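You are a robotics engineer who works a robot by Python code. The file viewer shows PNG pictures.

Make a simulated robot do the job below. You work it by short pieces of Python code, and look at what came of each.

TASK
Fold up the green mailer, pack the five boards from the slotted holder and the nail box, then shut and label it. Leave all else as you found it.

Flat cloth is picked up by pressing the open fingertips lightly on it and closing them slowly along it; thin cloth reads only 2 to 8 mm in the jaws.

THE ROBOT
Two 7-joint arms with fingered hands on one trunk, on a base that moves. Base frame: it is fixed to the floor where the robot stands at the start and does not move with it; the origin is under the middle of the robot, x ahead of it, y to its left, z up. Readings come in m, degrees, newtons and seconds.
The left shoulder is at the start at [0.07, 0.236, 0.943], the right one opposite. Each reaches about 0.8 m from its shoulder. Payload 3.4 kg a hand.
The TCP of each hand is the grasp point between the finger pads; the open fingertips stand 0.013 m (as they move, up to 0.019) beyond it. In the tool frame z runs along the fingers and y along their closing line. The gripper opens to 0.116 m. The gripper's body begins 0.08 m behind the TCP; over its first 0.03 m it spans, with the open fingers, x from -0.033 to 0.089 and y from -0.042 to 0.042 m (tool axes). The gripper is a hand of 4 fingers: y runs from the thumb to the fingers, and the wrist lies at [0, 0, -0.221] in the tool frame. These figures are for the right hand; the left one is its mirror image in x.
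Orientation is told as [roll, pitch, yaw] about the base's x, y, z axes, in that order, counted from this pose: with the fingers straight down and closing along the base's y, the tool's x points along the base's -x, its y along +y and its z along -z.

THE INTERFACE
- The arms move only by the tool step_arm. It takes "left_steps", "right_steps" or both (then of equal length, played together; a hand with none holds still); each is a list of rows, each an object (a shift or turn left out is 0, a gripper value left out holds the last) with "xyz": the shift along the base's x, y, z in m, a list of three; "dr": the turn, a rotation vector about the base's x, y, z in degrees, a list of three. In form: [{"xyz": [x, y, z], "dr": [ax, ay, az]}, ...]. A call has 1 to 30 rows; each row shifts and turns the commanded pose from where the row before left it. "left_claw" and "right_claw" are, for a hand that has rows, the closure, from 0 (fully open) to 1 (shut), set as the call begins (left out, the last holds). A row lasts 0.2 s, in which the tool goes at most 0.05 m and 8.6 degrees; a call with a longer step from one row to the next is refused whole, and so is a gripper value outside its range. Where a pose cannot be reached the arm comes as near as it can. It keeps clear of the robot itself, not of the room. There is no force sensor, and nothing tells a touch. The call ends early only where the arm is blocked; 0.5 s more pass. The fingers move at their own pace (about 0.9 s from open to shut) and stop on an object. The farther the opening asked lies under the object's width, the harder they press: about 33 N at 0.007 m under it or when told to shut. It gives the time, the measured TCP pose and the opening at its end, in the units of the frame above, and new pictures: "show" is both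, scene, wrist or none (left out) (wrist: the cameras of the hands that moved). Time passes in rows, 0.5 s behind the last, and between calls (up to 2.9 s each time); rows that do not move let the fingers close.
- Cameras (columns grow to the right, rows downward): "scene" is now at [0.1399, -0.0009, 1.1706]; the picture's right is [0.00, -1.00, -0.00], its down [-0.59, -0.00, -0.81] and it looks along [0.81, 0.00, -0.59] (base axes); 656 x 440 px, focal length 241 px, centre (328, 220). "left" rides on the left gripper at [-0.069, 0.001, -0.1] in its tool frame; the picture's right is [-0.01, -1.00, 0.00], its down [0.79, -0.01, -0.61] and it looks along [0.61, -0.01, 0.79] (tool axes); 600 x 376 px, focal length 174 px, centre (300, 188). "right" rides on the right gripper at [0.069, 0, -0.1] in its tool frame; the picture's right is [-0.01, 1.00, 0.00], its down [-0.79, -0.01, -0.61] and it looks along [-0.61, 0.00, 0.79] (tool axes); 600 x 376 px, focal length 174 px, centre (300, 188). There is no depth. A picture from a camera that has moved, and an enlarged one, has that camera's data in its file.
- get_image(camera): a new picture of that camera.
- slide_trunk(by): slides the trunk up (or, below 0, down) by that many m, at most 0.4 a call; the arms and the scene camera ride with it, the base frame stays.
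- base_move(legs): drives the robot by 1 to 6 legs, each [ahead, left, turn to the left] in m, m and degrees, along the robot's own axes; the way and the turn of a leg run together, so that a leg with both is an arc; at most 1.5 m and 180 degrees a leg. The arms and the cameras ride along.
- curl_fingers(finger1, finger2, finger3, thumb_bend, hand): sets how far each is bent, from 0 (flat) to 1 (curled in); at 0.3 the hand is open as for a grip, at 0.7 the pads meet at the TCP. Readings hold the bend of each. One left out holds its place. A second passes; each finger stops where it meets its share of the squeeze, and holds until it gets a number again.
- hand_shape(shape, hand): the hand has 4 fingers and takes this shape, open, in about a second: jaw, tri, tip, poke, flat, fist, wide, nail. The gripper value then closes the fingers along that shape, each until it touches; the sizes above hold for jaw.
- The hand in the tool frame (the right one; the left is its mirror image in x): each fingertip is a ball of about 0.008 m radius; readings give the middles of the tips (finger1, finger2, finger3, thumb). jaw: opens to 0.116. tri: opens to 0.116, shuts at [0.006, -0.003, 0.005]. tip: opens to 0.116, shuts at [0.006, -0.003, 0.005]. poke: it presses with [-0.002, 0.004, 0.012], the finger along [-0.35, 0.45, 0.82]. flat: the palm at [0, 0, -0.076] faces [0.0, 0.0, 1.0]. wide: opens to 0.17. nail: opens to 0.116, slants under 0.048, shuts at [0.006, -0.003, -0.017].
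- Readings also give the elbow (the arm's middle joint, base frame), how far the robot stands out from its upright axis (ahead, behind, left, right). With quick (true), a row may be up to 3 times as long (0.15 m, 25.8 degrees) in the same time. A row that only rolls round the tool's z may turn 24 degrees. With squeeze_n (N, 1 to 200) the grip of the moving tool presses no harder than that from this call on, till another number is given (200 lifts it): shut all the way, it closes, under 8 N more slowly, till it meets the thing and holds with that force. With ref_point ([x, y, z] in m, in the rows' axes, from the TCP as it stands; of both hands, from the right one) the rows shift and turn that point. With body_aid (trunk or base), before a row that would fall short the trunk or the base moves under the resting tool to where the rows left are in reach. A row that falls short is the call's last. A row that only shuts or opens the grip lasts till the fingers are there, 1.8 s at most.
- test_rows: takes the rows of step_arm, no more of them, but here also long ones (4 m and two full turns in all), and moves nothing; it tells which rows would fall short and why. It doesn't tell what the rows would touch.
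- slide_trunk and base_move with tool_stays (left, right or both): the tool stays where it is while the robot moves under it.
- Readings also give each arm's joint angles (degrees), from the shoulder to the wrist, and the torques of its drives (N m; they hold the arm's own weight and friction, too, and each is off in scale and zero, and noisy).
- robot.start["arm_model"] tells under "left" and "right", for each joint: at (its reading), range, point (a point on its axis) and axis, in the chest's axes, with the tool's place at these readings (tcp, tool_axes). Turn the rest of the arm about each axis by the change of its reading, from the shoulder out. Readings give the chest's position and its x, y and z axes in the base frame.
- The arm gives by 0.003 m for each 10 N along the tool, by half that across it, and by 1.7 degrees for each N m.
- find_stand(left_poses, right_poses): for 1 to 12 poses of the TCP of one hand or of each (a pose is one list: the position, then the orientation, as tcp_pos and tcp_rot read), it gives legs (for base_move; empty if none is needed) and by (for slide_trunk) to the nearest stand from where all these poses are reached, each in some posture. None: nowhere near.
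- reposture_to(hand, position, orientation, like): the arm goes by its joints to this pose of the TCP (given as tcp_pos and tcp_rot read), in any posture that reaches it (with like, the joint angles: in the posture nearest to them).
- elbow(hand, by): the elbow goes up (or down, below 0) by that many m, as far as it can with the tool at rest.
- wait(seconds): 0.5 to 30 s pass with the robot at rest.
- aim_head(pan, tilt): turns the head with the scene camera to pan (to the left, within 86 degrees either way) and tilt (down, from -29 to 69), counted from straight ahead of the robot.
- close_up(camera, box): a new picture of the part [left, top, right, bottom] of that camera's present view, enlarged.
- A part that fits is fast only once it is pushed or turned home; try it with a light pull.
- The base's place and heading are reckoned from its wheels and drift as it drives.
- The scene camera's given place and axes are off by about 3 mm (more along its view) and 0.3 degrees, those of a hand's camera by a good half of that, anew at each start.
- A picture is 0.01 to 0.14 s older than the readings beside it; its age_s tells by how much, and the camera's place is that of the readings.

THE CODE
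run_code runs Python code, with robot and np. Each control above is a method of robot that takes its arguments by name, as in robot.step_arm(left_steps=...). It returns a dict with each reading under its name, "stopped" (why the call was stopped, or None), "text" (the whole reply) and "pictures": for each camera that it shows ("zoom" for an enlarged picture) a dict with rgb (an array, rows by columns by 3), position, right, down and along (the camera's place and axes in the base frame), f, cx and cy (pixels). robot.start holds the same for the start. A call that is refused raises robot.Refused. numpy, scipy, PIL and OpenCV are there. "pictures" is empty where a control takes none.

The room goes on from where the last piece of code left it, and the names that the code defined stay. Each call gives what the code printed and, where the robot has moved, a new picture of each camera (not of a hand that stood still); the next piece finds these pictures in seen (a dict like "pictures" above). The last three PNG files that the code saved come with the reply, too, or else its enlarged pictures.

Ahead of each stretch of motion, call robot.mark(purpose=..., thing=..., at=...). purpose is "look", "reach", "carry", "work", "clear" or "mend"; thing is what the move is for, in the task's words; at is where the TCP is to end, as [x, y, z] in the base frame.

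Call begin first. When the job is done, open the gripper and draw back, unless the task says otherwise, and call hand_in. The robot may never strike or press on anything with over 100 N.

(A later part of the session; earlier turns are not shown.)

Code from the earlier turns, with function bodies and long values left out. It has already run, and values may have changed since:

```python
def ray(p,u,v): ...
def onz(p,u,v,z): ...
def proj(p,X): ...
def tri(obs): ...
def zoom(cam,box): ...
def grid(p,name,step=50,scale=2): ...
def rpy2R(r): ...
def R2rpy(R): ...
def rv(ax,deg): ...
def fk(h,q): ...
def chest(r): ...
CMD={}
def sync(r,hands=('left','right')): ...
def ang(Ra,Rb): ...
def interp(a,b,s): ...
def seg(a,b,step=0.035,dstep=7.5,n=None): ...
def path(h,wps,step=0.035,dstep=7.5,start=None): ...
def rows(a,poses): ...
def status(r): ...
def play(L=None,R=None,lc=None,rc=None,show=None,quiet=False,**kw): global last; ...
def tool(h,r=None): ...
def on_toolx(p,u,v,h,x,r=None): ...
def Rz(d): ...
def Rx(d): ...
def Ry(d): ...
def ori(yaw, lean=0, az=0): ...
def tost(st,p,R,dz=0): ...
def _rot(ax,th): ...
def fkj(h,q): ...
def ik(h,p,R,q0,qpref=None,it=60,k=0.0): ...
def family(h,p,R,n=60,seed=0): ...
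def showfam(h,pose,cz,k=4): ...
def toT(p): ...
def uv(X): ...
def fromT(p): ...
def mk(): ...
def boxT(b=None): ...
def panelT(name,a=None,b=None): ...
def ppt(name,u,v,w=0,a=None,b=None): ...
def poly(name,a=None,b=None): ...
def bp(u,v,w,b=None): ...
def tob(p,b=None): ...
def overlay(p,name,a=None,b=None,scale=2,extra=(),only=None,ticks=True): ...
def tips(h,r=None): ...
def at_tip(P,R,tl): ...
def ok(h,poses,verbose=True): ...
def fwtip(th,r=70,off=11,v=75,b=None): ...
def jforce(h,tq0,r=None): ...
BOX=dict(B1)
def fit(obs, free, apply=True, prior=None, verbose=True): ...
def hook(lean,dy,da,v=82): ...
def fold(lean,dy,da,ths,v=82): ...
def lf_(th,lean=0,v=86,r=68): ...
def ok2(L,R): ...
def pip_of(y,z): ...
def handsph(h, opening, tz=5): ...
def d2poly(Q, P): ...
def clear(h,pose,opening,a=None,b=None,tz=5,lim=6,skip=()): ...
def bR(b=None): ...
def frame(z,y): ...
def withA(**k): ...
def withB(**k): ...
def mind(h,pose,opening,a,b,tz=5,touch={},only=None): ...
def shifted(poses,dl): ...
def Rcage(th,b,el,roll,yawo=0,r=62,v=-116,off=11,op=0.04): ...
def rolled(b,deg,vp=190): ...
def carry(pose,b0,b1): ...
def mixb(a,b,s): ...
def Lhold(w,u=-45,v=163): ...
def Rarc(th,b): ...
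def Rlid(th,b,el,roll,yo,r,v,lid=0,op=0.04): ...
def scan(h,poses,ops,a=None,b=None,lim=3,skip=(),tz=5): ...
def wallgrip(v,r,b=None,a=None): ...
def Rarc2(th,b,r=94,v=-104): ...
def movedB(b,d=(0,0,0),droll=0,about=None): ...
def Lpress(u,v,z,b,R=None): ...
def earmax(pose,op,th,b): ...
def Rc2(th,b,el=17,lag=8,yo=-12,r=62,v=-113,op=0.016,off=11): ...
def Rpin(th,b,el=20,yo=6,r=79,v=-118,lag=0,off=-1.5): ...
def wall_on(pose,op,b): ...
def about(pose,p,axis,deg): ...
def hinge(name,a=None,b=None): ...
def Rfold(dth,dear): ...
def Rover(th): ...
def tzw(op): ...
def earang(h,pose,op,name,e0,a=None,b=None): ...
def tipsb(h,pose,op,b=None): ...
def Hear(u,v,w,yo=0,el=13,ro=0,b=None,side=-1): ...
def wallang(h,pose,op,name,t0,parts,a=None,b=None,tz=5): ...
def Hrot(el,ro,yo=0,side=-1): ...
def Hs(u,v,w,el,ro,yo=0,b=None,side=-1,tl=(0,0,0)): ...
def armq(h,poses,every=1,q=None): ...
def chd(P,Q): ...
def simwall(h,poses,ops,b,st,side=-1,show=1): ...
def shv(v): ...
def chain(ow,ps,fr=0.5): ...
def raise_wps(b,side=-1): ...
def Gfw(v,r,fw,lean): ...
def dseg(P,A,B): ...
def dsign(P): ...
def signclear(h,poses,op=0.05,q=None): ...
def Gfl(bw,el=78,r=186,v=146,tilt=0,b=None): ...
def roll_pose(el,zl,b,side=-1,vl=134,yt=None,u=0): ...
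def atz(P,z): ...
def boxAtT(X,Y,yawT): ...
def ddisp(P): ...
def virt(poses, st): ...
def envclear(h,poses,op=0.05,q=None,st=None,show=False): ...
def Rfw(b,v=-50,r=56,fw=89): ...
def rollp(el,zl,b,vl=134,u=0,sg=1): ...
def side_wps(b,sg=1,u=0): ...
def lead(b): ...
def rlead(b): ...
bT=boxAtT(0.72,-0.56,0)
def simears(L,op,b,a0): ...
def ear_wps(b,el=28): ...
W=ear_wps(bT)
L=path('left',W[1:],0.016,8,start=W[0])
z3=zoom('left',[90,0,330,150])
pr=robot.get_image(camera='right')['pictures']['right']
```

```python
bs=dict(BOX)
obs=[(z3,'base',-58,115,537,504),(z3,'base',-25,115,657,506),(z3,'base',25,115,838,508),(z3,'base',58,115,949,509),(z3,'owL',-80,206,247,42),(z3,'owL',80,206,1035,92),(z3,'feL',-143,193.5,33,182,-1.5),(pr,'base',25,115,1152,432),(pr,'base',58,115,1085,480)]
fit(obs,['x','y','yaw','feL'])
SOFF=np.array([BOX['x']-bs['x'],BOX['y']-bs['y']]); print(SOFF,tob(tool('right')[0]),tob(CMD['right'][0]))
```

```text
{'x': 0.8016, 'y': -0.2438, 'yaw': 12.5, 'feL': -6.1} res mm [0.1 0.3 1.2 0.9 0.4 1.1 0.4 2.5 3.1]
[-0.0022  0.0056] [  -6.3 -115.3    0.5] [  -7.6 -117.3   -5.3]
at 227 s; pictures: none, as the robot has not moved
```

```python
def Rclamp(b,w=42,v=-118.7,u=-5): return (bp(u,v,w,b),boxT(b)[0]@ori(0))
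bT=boxAtT(0.72,-0.565,0)
P0=CMD['left']
Lup=(P0[0]-P0[1][:,2]*0.055+bR()@np.array([-0.002,0.012,0]),P0[1])
Lw=[Lup,(bp(15,215,255),ori(70,15,105)),(bp(-30,250,200,bT),ori(-20,35,105)),ear_wps(bT)[0]]
L=path('left',Lw,0.03,8.2); print(len(L))
Rr=[Rclamp(BOX,18,-117.5,-6),Rclamp(BOX,36)]
print(ok2(L,Rr+[Rclamp(BOX),Rclamp(bT)]))
scan('left',L[:8],0.045,lim=2); scan('left',L[8:],0.06,b=bT,lim=8)
print(envclear('left',L,0.06,show=3).min(0))
armq('right',[Rclamp(BOX),Rclamp(bT),carry(Rclamp(bT),bT,rolled(bT,20,-124))])
```

```text
28
True
0 [ 82.  24. -79. 111. -99.  87.  82.] elb [0.69 0.04 1.18] wr [ 0.76 -0.25  1.23] [0.106 0.193 0.   ]
3 [ 83.  32. -74. 118. -91.  90.  67.] elb [0.68 0.07 1.19] wr [ 0.75 -0.21  1.26] [0.109 0.184 0.   ]
6 [ 82.  40. -70. 124. -85.  91.  45.] elb [0.66 0.11 1.19] wr [ 0.73 -0.18  1.27] [0.122 0.168 0.   ]
9 [ 78.  40. -71. 129. -91.  85.  27.] elb [0.65 0.11 1.18] wr [ 0.71 -0.18  1.25] [0.128 0.161 0.   ]
12 [ 75.  41. -72. 132. -96.  78.   7.] elb [0.65 0.11 1.16] wr [ 0.7  -0.18  1.23] [0.131 0.163 0.   ]
15 [ 71.  42. -74. 134. -99.  71. -16.] elb [0.64 0.11 1.15] wr [ 0.69 -0.18  1.21] [0.145 0.163 0.   ]
18 [  68.   41.  -76.  133. -100.   65.  -40.] elb [0.64 0.11 1.14] wr [ 0.69 -0.19  1.18] [0.152 0.163 0.   ]
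21 [  61.   45.  -83.  137. -115.   52.  -60.] elb [0.62 0.12 1.11] wr [ 0.66 -0.18  1.13] [0.16  0.156 0.   ]
24 [  56.   47.  -91.  135. -124.   35.  -84.] elb [0.6  0.13 1.1 ] wr [ 0.65 -0.17  1.07] [0.167 0.119 0.   ]
27 [  60.   45. -105.  126. -118.   14. -116.] elb [0.61 0.12 1.1 ] wr [ 0.65 -0.16  1.01] [0.147 0.074 0.   ]
[0.1049 0.0739 0.    ]
0 [  82.   82. -115.  134. -115.   68.  153.] e0.000 elbT [ 0.538 -0.794  1.193] wrT [ 0.697 -0.566  1.067]
1 [  85.   96. -114.  122. -106.   65.  122.] e0.000 elbT [ 0.47  -0.805  1.202] wrT [ 0.715 -0.684  1.067]
2 [  86.  100. -116.  108.  -76.   59.   91.] e0.000 elbT [ 0.451 -0.805  1.203] wrT [ 0.715 -0.775  1.053]
at 227 s; pictures: scene
```

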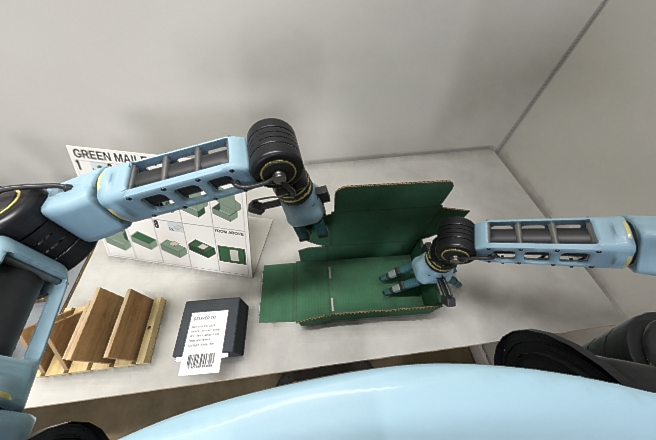

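```python
robot.mark(purpose='reach',thing='green mailer right side wall',at=[float(x) for x in Rclamp(BOX)[0]])
r=play(L=[CMD['left']]*2,R=Rr,lc=1-0.035/0.116,quiet=True)
r=play(L=L[:7],R=[Rclamp(BOX)],rc=1.0,lc=1-0.06/0.116,show='both')
ps=r['pictures']['scene']; overlay(ps,'o.png',b=withB(x=BOX['x']-SOFF[0],y=BOX['y']-SOFF[1]),only=['fw','bw','lid','owL','iwL'])
z2=zoom('scene',[380,230,470,320]); grid(z2,'z2.png',50)
```

```text
t 230.4 stopped None
left [ 0.7696 -0.0295  1.0585] [-8.9, 12.1, 69.0] err mm [-0.1  1.1 -0.3] deg 0.2 open 0.0591 elb [0.6043, 0.2768, 1.1871] q [81.3, 40.1, -69.6, 124.7, -85.0, 91.0, 45.8]
right [ 0.8236 -0.3601  0.8465] [0.0, 0.1, 12.6] err mm [1.3 0.7 0.7] deg 0.2 open 0.1106 elb [0.7324, -0.6249, 1.1914] q [81.1, 82.1, -114.0, 134.7, -115.2, 68.2, 153.5]
chest [0.4502, -0.1866, 1.213]
at 231 s; pictures: scene, right, left, o.png, z2.png
```

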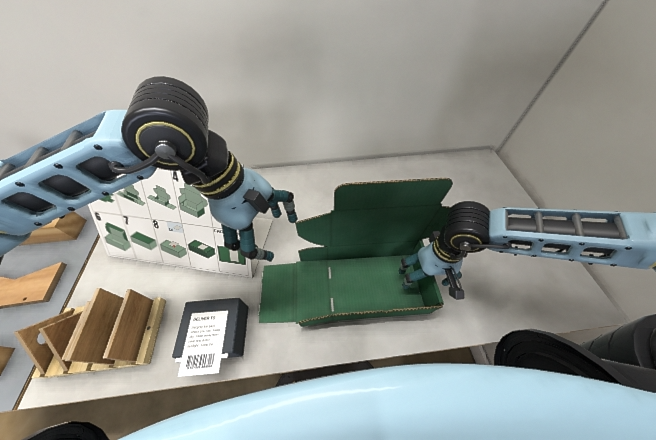

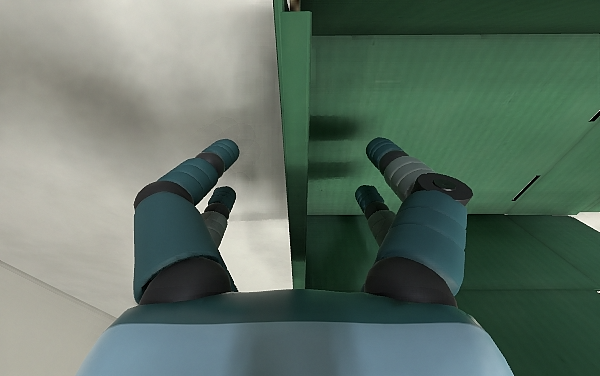

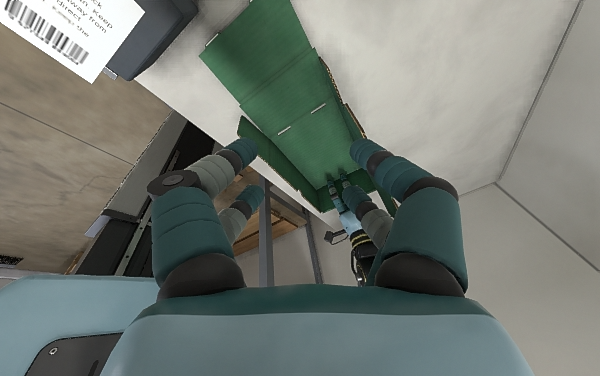

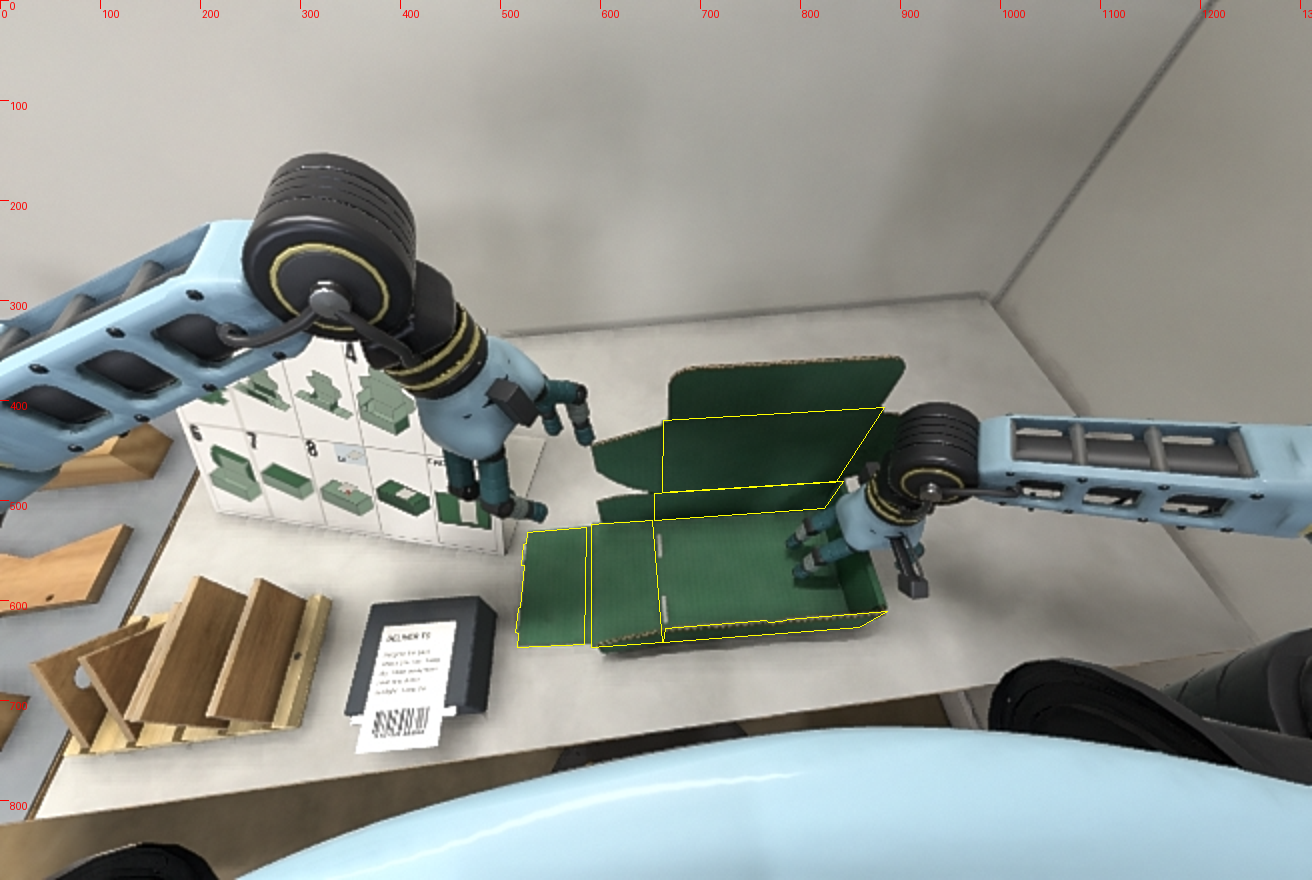

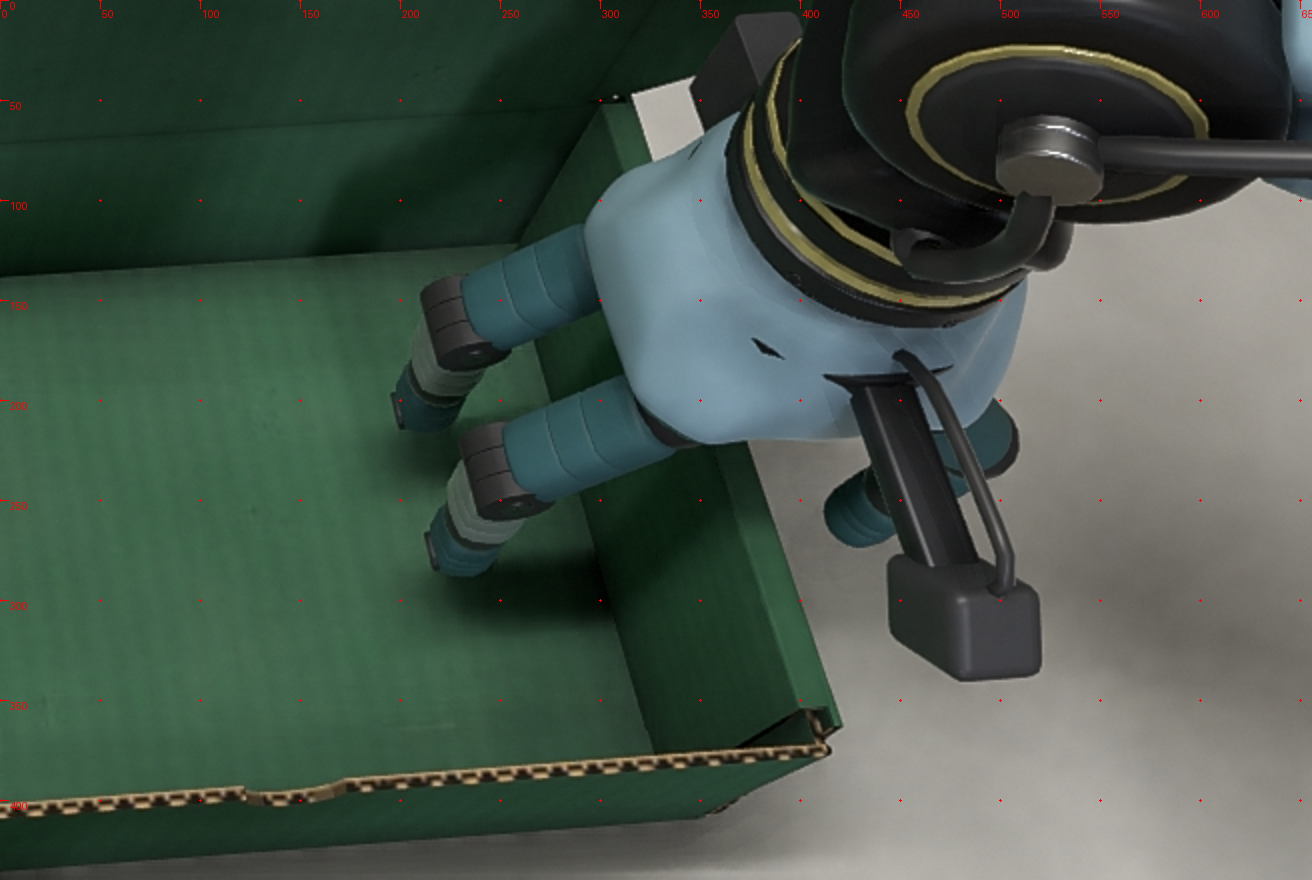

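```python
robot.mark(purpose='reach',thing='green mailer left ears',at=[float(x) for x in L[-1][0]])
r=play(L=L[7:15],R=[CMD['right']],rc=1.0); print(r['right_opening'],r['right_bend'],r['right_fingertips'])
```

```text
t 233.7 stopped None
left [ 0.755  -0.0908  1.0203] [-28.4, -5.5, 12.1] err mm [-0.8 -0.3 -1.8] deg 0.2 open 0.0592 elb [0.591, 0.2813, 1.1484] q [71.5, 41.9, -72.5, 134.4, -98.3, 74.1, -8.0]
right [ 0.8237 -0.3604  0.8464] [0.0, 0.1, 12.6] err mm [1.4 0.4 0.6] deg 0.2 open 0.0137 elb [0.7324, -0.6249, 1.1914] q [81.1, 82.1, -114.1, 134.7, -115.2, 68.2, 153.5]
chest [0.4502, -0.1869, 1.213]
0.0137 [0.64, 0.63, 0.56, 0.69] [[0.019, 0.0169, 0.005], [-0.0192, 0.0183, 0.0051], [-0.0191, -0.0283, 0.0048], [0.019, -0.0095, 0.0048]]
at 234 s; pictures: scene, right, left
```

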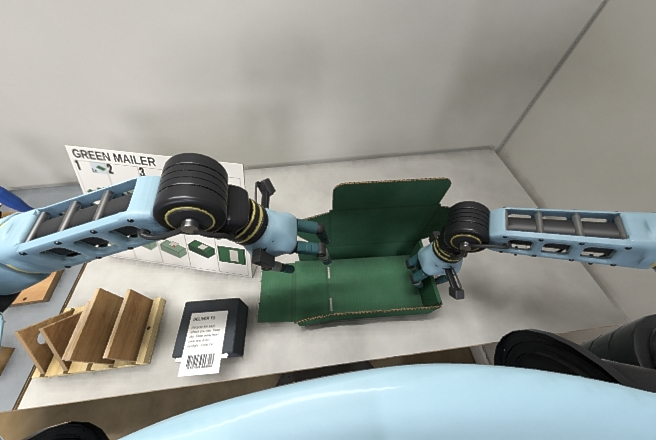

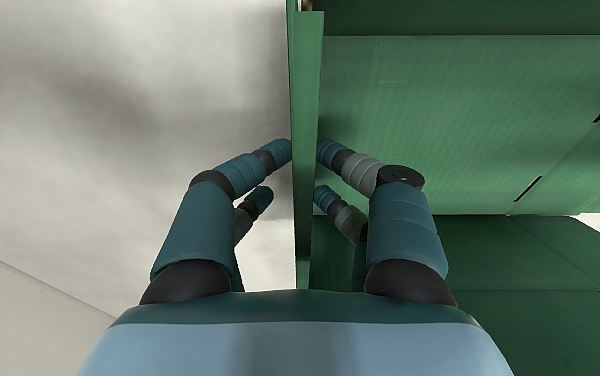

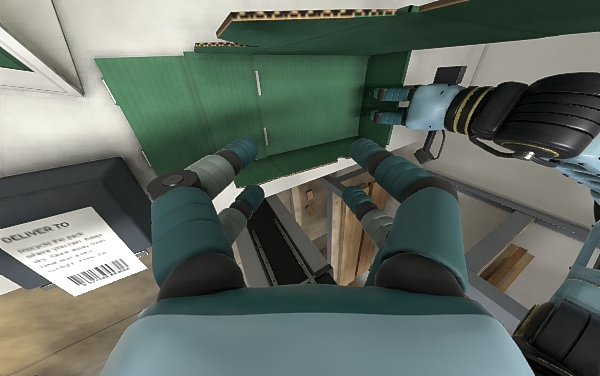

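```python
r=play(L=L[15:19],R=[CMD['right']],rc=1.0); print(r['right_opening'],r['right_bend'],r['right_fingertips'],r['right_shape'])
```

```text
t 235.4 stopped None
left [ 0.7482 -0.1183  1.0038] [-29.8, -19.3, -14.8] err mm [-0.7  2.2  0. ] deg 0.1 open 0.0592 elb [0.5886, 0.2767, 1.1313] q [67.3, 41.3, -75.3, 133.8, -100.2, 66.1, -39.6]
right [ 0.8236 -0.3602  0.8463] [0.0, 0.1, 12.7] err mm [1.3 0.6 0.5] deg 0.2 open 0.0078 elb [0.7324, -0.6249, 1.1914] q [81.1, 82.0, -114.1, 134.7, -115.3, 68.2, 153.4]
chest [0.4501, -0.1868, 1.213]
0.0078 [0.69, 0.69, 0.7, 0.68] [[0.0185, 0.0101, 0.0029], [-0.0183, 0.0101, 0.0041], [-0.0191, -0.0095, 0.0042], [0.0187, -0.0089, 0.0027]] wide
at 235 s; pictures: scene, right, left
```

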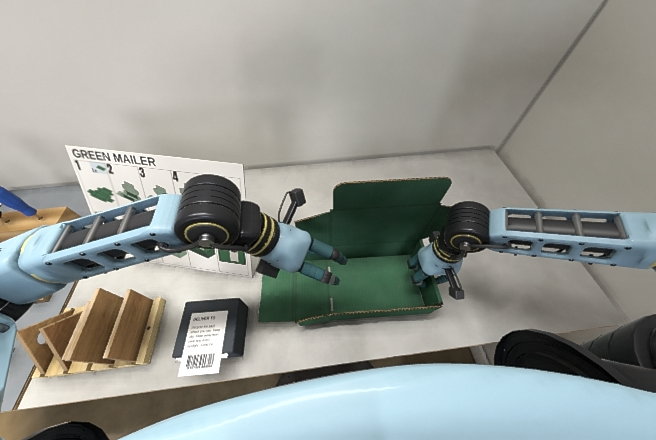

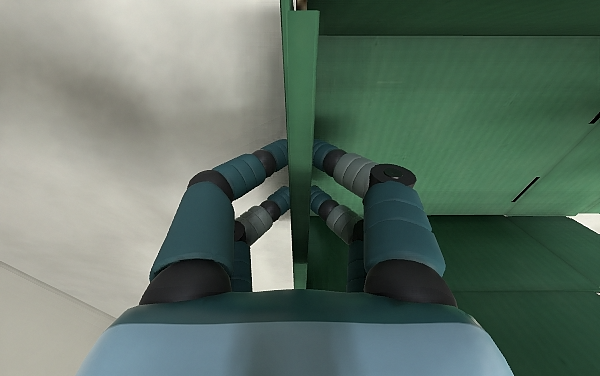

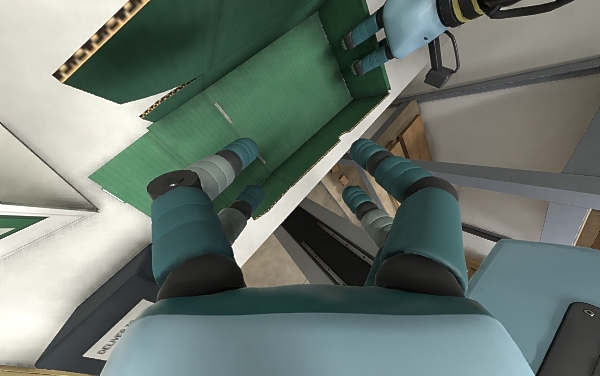

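```python
Rt=carry(CMD['right'],BOX,bT)
R=seg(CMD['right'],Rt,n=6)+[atz(Rt,Rt[0][2]-0.003)]
LL=L[19:]
print(ok2(LL,R))
robot.mark(purpose='carry',thing='green mailer',at=[float(x) for x in Rt[0]])
r=play(L=LL,R=R,show='both')
BOX.update(bT)
ps=r['pictures']['scene']
def sB(b=None):
    b=dict(b or BOX); b['x']-=SOFF[0]; b['y']-=SOFF[1]; return b
overlay(ps,'o.png',b=sB(),only=['fw','bw','lid','owL','iwL','feL','beL'])
pl=r['pictures']['left']; overlay(pl,'l.png',only=['fw','bw','base','owL','feL','beL'],extra=[bp(u,115,0) for u in (-58,-25,25,58)])
```

```text
True
t 237.8 stopped None
left [ 0.7199 -0.1738  0.9031] [23.2, -59.3, -101.1] err mm [-0.4  1.2 -0.7] deg 0.1 open 0.0592 elb [0.5524, 0.2843, 1.0992] q [59.5, 45.6, -105.1, 127.2, -119.4, 14.3, -115.6]
right [ 0.8718 -0.4669  0.8445] [0.2, 0.1, 15.5] err mm [0.9 2.4 1.7] deg 0.2 open 0.0081 elb [0.6705, -0.6513, 1.2043] q [80.2, 96.4, -110.1, 122.7, -106.2, 64.5, 122.6]
chest [0.4497, -0.187, 1.2127]
at 238 s; pictures: scene, right, left, o.png, l.png
```

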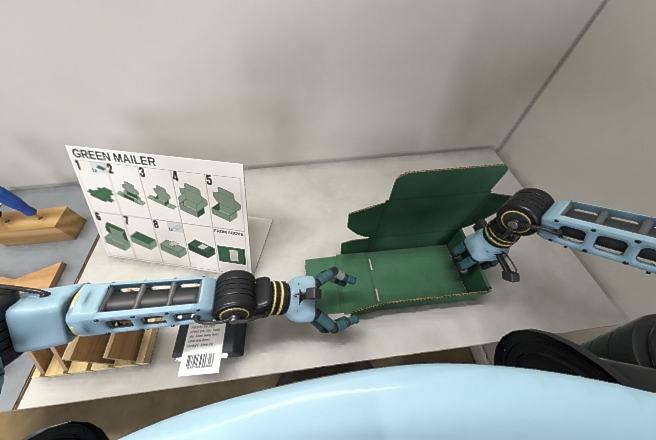

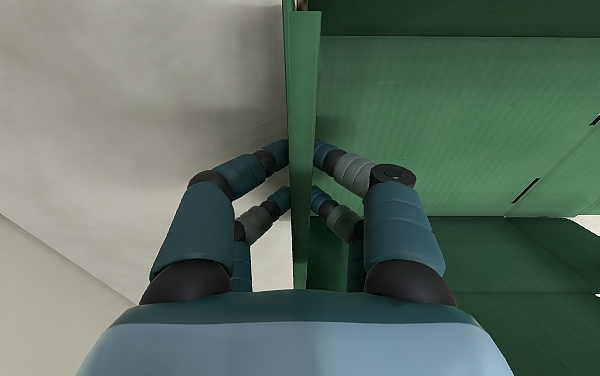

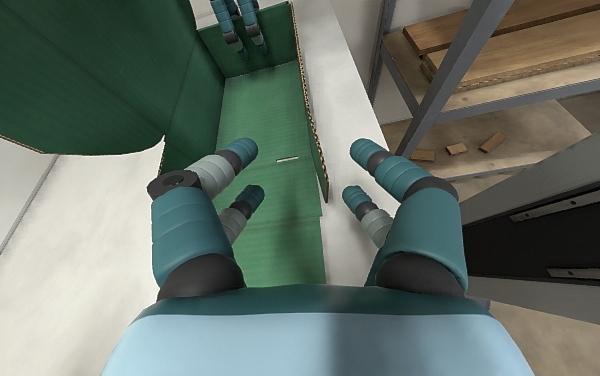

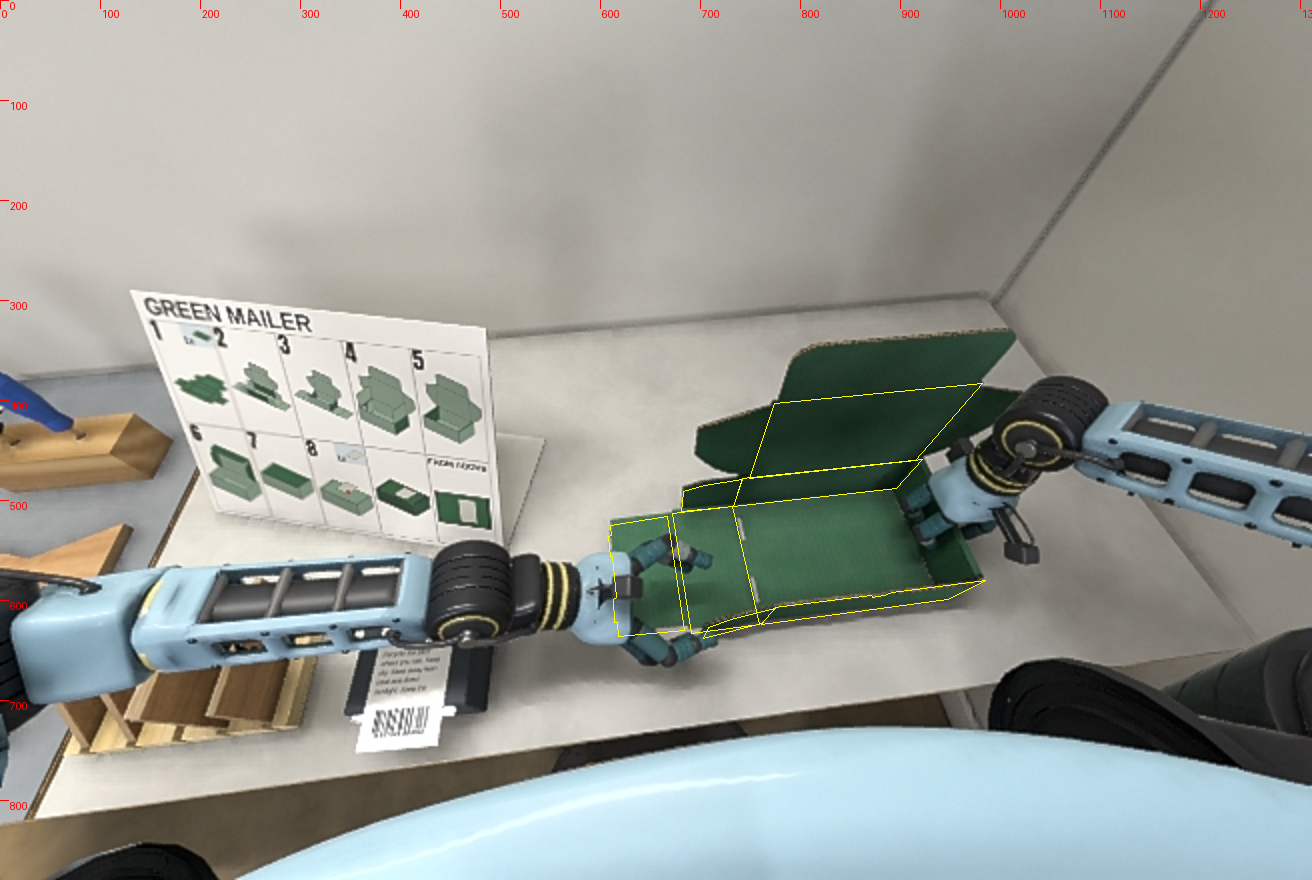

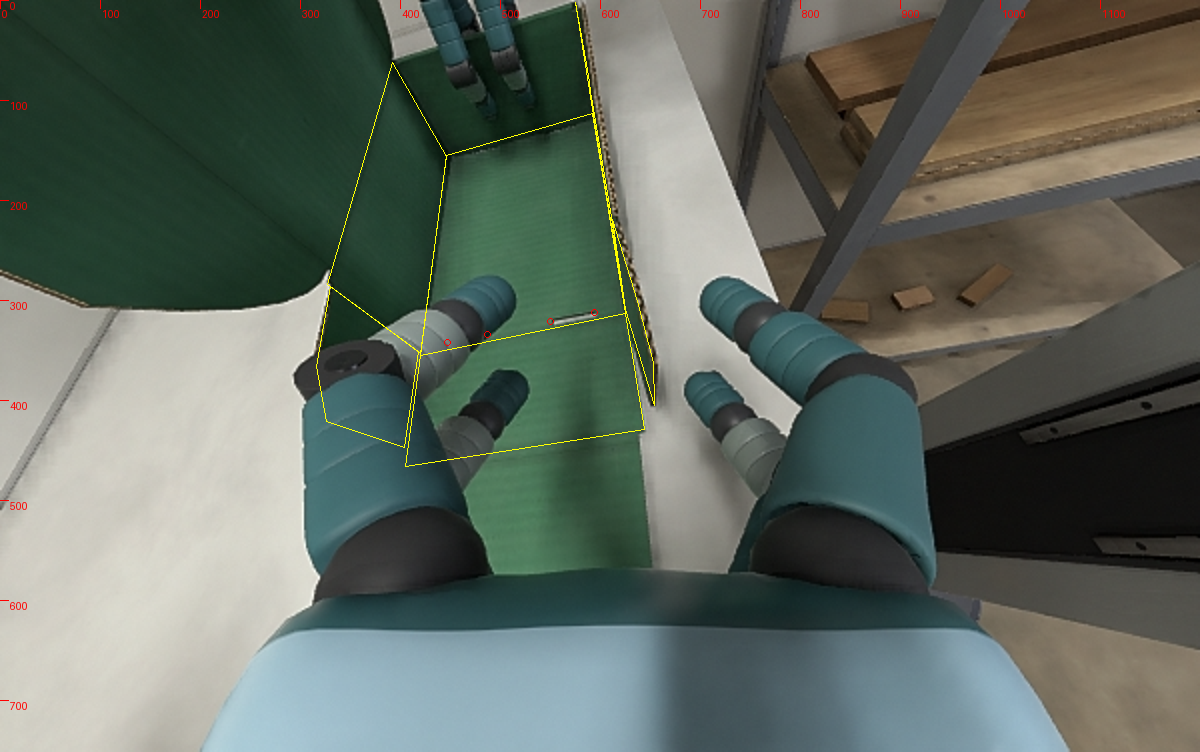

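```python
H=lambda u,v,w,ro=0,el=28: Hear(u,v,w,0,el,ro,BOX,1)
W1=[H(-70,184,41,15)+(0.022,),H(-28,178,41,15),H(-4,164,41,15),H(8,142,39,10),H(6,116,35,4),H(0,92,34,0),H(0,92,34,0)]
L=path('left',W1,0.018,7)
print(len(L),ok('left',L)); print(envclear('left',L,0.06,show=3).min(0))
robot.mark(purpose='work',thing='green mailer front left ear',at=[float(x) for x in L[-1][0]])
r=play(L=L[:3]); print(toT(r['left_elbow']))
if r['left_elbow'][2]>1.04:
    r=play(L=L[3:],show='both'); print(toT(r['left_elbow']))
    overlay(r['pictures']['scene'],'o.png',b=sB(),a=withA(feL=143),only=['fw','bw','lid','owL','iwL','feL','beL'])
```

```text
15 True
0 [  58.   43. -106.  123. -120.   13. -116.] elb [0.61 0.11 1.09] wr [ 0.65 -0.17  0.99] [0.138 0.057 0.   ]
3 [  60.   35. -112.  112. -116.    6. -119.] elb [0.63 0.08 1.08] wr [ 0.66 -0.19  0.95] [0.109 0.028 0.   ]
6 [  77.   23. -127.  105. -108.   -8. -112.] elb [0.68 0.04 1.14] wr [ 0.7  -0.2   0.95] [0.077 0.039 0.   ]
9 [  81.   14. -131.   97. -107.  -13. -100.] elb [ 0.7  -0.    1.15] wr [ 0.73 -0.23  0.95] [0.067 0.06  0.   ]
12 [  76.    9. -127.   92. -102.   -9.  -98.] elb [ 0.7  -0.03  1.13] wr [ 0.72 -0.27  0.94] [0.08  0.073 0.   ]
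[0.0665 0.0258 0.    ]
t 239.0 stopped None
left [ 0.7266 -0.1941  0.8446] [23.1, -59.2, -101.1] err mm [-1.2  0.6 -0.2] deg 0.2 open 0.0592 elb [0.5698, 0.2555, 1.0676] q [53.9, 37.4, -107.3, 115.2, -121.4, 9.2, -118.2]
right [ 0.8717 -0.4669  0.8445] [0.2, 0.1, 15.5] err mm [0.8 2.4 1.7] deg 0.2 open 0.0081 elb [0.6684, -0.6501, 1.2043] q [80.2, 96.4, -110.1, 122.7, -106.2, 64.5, 122.6]
chest [0.4497, -0.1871, 1.2127]
[0.6172 0.095  1.0676]
t 241.8 stopped None
left [ 0.8197 -0.264   0.8375] [-0.3, -61.7, -74.3] err mm [-0.1  0.8 -0.3] deg 0.3 open 0.0589 elb [0.6803, 0.1593, 1.1211] q [73.2, 8.9, -122.9, 91.6, -100.7, -5.2, -99.9]
right [ 0.8717 -0.4672  0.8445] [0.2, 0.2, 15.4] err mm [0.8 2.1 1.7] deg 0.3 open 0.0074 elb [0.6684, -0.6501, 1.2043] q [80.2, 96.4, -110.1, 122.9, -106.3, 64.6, 122.8]
chest [0.4502, -0.1875, 1.2127]
[ 0.6982 -0.0271  1.1211]
at 242 s; pictures: scene, left, o.png
```

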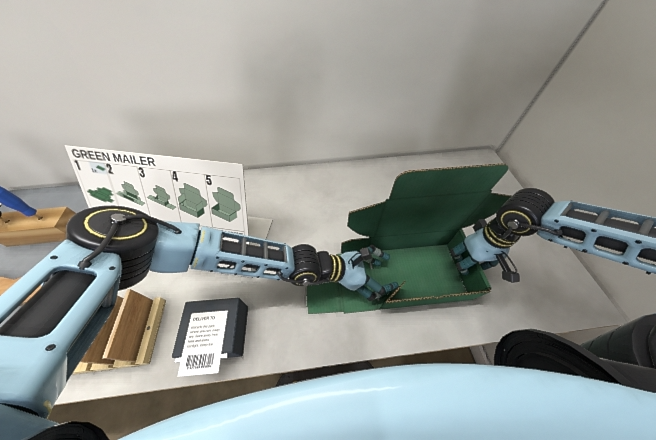

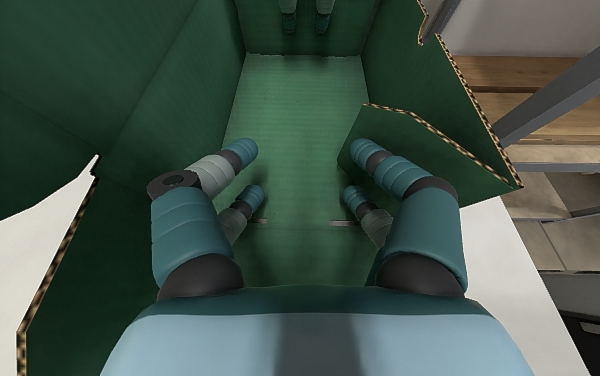

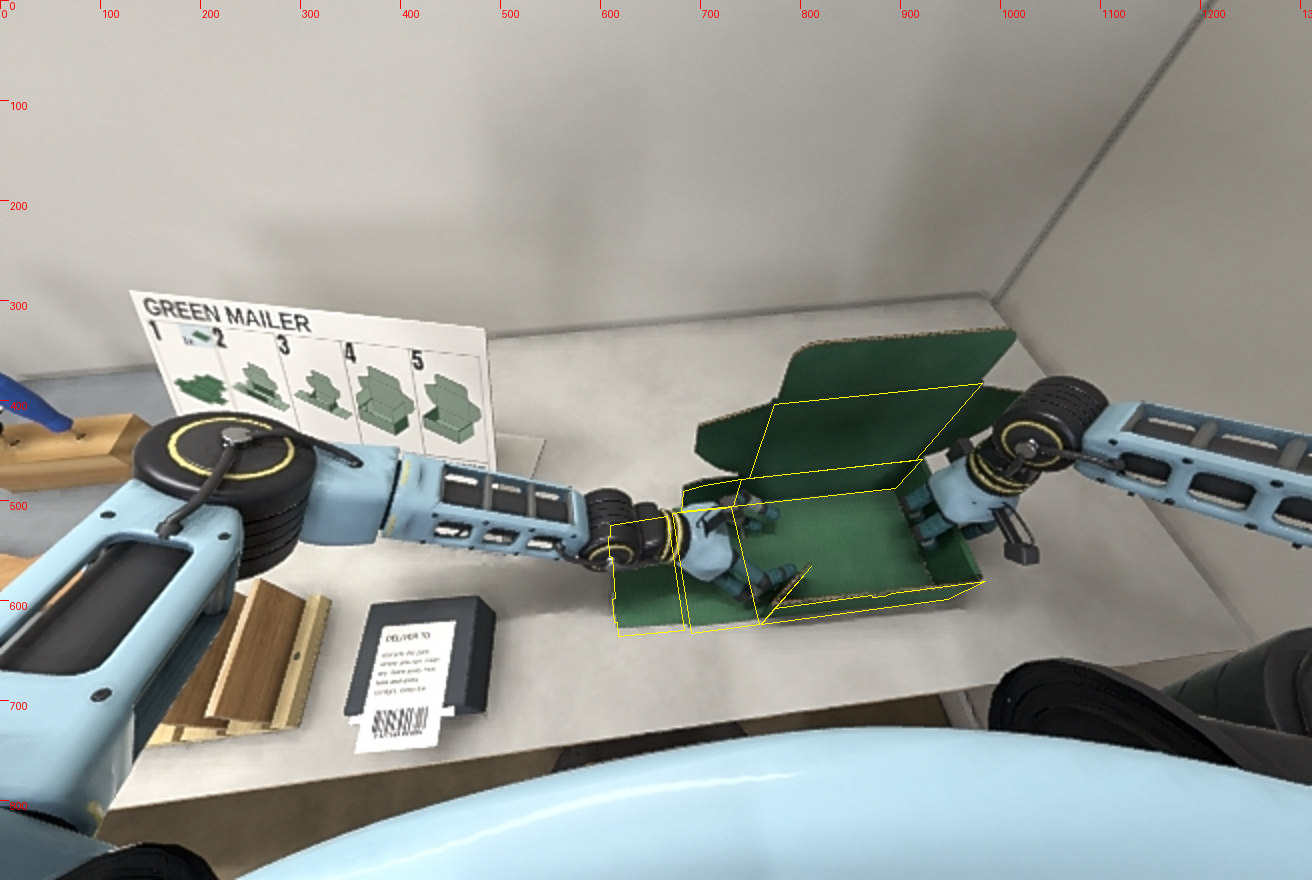

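```python
pl=r['pictures']['left']
bb=withB(yaw=BOX['yaw']-0.8); bb.update(zip('xy',(bp(0,-118.7,0)-Rz(bb['yaw'])@np.array([0,-0.1187,0]))[:2]))
overlay(pl,'l.png',b=bb,a=withA(feL=143),only=['fw','bw','base','feL','beL'],extra=[bp(u,115,0,bb) for u in (-58,-25,25,58)])
H=lambda u,v,w,ro=0,yo=0,el=28: Hear(u,v,w,yo,el,ro,bb,1)
W2=[H(3,175,38,-5,3)+(0.03,),H(16,222,43,-15,8)+(0.03,),H(66,218,43,-15,10)+(0.03,),H(68,180,41,-15,10),H(28,174,41,-15,8),H(4,162,41,-15,5),H(-4,142,39,-10,2),H(0,116,34,0),H(0,84,33),H(0,84,33)]
L=path('left',W2,0.018,7)
print(len(L),ok('left',L)); print(envclear('left',L,0.06,show=3).min(0))
a=simears(L[3:],0.06,bb,withA(fw=88,bw=91,feL=72))
```

```text
22 True
0 [  75.   13. -125.   95. -101.   -8.  -98.] elb [ 0.7  -0.01  1.13] wr [ 0.72 -0.25  0.94] [0.077 0.064 0.   ]
3 [  81.   25. -132.  104. -102.  -13.  -92.] elb [0.69 0.05 1.16] wr [ 0.72 -0.17  0.95] [0.058 0.025 0.   ]
6 [  87.   22. -138.   98. -106.  -20.  -74.] elb [0.7  0.04 1.18] wr [ 0.76 -0.16  0.95] [0.022 0.039 0.   ]
9 [  83.   18. -133.   94. -102.  -15.  -77.] elb [0.7  0.02 1.16] wr [ 0.76 -0.19  0.95] [0.027 0.054 0.   ]
12 [  76.   23. -125.  100.  -94.   -8.  -95.] elb [0.68 0.04 1.14] wr [ 0.73 -0.2   0.95] [0.057 0.042 0.   ]
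15 [  76.   20. -125.  101.  -95.   -7.  -97.] elb [0.69 0.02 1.13] wr [ 0.71 -0.22  0.95] [0.074 0.05  0.   ]
18 [  79.    9. -130.   93. -104.  -12.  -92.] elb [ 0.7  -0.03  1.14] wr [ 0.73 -0.25  0.94] [0.075 0.071 0.   ]
21 [  77.    4. -128.   88. -103.  -10.  -92.] elb [ 0.7  -0.05  1.13] wr [ 0.73 -0.29  0.94] [0.084 0.085 0.   ]
[0.0214 0.0169 0.    ]
0 [ 10. 198.  40.] [('feL', 72, 'thtip', 28, [-138.0, 194.0]), ('beL', 0, 'f1mid', 20, [133.0, 198.0])] | 
1 [ 16. 222.  43.] [('feL', 72, 'thtip', 47, [-142.0, 209.0]), ('beL', 0, 'f1tip', 25, [130.0, 219.0])] | 
2 [ 41. 220.  43.] [('feL', 72, 'thtip', 50, [-141.0, 233.0]), ('beL', 0, 'f1tip', 16, [129.0, 218.0])] | 
3 [ 66. 218.  43.] [('feL', 72, 'thtip', 63, [-141.0, 256.0]), ('beL', 0, 'f1tip', 26, [129.0, 217.0])] | 
4 [ 67. 205.  42.] [('feL', 72, 'thtip', 55, [-140.0, 253.0]), ('beL', 0, 'f1tip', 20, [128.0, 204.0])] | 
5 [ 67. 193.  42.] [('feL', 72, 'f3tip', 48, [-107.0, 242.0]), ('beL', 0, 'f2tip', 12, [95.0, 207.0])] | 
6 [ 68. 180.  41.] [('feL', 72, 'f3tip', 40, [-106.0, 239.0]), ('beL', 0, 'f2tip', 7, [94.0, 194.0])] | 
7 [ 55. 178.  41.] [('feL', 72, 'f3tip', 28, [-107.0, 226.0]), ('beL', 5, 'f2tip', 0, [95.0, 191.0])] | 
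8 [ 41. 176.  41.] [('feL', 72, 'thmid', 18, [-143.0, 219.0]), ('beL', 16, 'f2tip', 1, [95.0, 189.0])] | 
9 [ 28. 174.  41.] [('feL', 72, 'thtip', 5, [-140.0, 206.0]), ('beL', 27, 'f2tip', 1, [95.0, 189.0])] | 
10 [ 16. 168.  41.] [('feL', 77, 'thtip', 1, [-140.0, 192.0]), ('beL', 39, 'f1tip', 0, [128.0, 167.0])] | 
11 [  4. 162.  41.] [('feL', 79, 'thtip', 1, [-141.0, 178.0]), ('beL', 55, 'f1tip', 0, [128.0, 168.0])] | 
12 [ -0. 152.  40.] [('feL', 87, 'thtip', 0, [-139.0, 170.0]), ('beL', 71, 'f1tip', 0, [128.0, 163.0])] | 
13 [ -4. 142.  39.] [('feL', 98, 'thtip', 0, [-137.0, 162.0]), ('beL', 87, 'f1tip', 0, [129.0, 163.0])] | 
14 [ -2. 129.  36.] [('feL', 112, 'thtip', 0, [-132.0, 162.0]), ('beL', 108, 'f1tip', 0, [129.0, 160.0])] | 
15 [ -0. 116.  34.] [('feL', 125, 'thtip', 0, [-127.0, 165.0]), ('beL', 127, 'f1tip', 0, [129.0, 163.0])] | 
16 [ -0. 100.  34.] [('feL', 139, 'thtip', 0, [-126.0, 173.0]), ('beL', 141, 'f1tip', 0, [129.0, 171.0])] | 
17 [-0. 84. 33.] [('feL', 148, 'thtip', 0, [-126.0, 184.0]), ('beL', 150, 'f1tip', 0, [128.0, 182.0])] | 
18 [-0. 84. 33.] [('feL', 148, 'thtip', 0, [-126.0, 184.0]), ('beL', 150, 'f1tip', 0, [128.0, 182.0])] |
at 242 s; pictures: scene, l.png
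```

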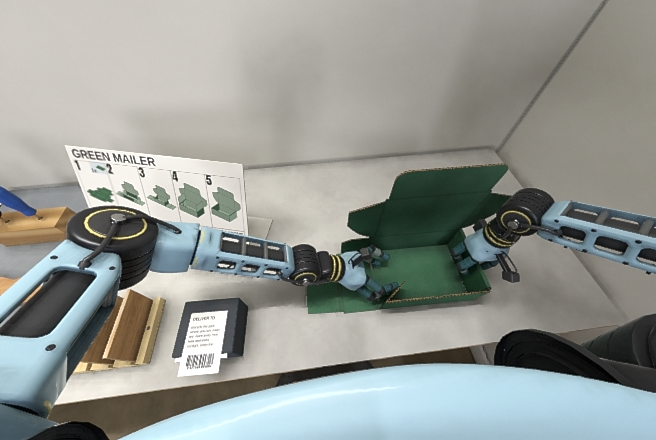

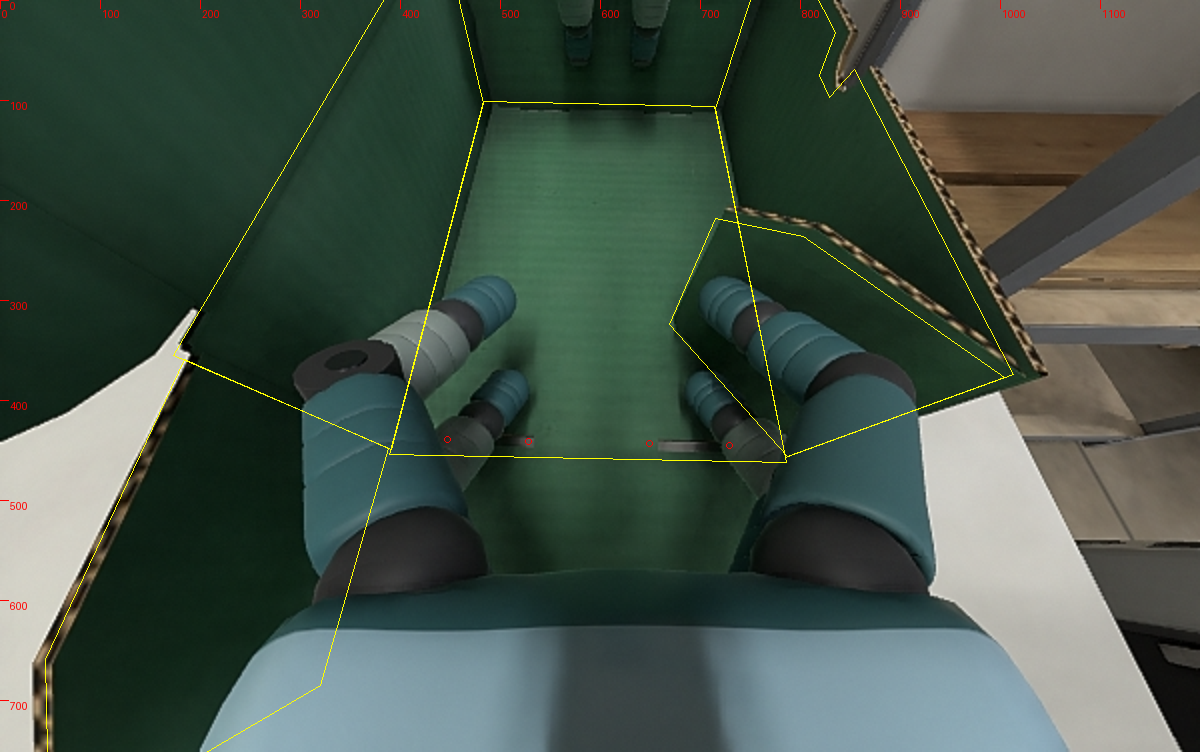

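```python
bb=mixb(BOX,bb,0.4); BOX.update(bb)
W2=[H(3,175,38,-5,5)+(0.03,),H(16,222,43,-15,11)+(0.03,),H(66,216,43,-15,14)+(0.03,),H(68,180,41,-15,14),H(28,180,41,-15,10),H(6,176,41,-15,7),H(-2,160,41,-15,4),H(-4,142,39,-10,2),H(0,116,34,0),H(0,84,33),H(0,84,33)]
L=path('left',W2,0.019,7)
e=envclear('left',L,0.06).min(0); print(len(L),e)
if ok('left',L) and e[0]>0.015:
    robot.mark(purpose='work',thing='green mailer back left ear',at=[float(x) for x in L[-1][0]])
    r=play(L=L,show='both'); print(toT(r['left_elbow']))
    overlay(r['pictures']['scene'],'o.png',b=sB(),a=withA(feL=148,beL=148),only=['fw','bw','lid','owL','iwL','feL','beL'])
```

```text
21 [0.0374 0.0157 0.    ]
t 246.5 stopped None
left [ 0.8221 -0.2717  0.8373] [0.0, -61.9, -75.0] err mm [-0.9  0.5  0.5] deg 0.1 open 0.059 elb [0.6385, 0.1686, 1.0586] q [56.4, 14.1, -103.4, 89.5, -85.8, 11.5, -131.9]
right [ 0.8717 -0.4674  0.8445] [0.1, 0.1, 15.4] err mm [0.8 1.9 1.7] deg 0.1 open 0.008 elb [0.6718, -0.6511, 1.2038] q [80.3, 96.4, -110.1, 122.9, -106.3, 64.7, 122.9]
chest [0.4499, -0.1876, 1.2123]
[ 0.6603 -0.007   1.0586]
at 247 s; pictures: scene, left, o.png
```

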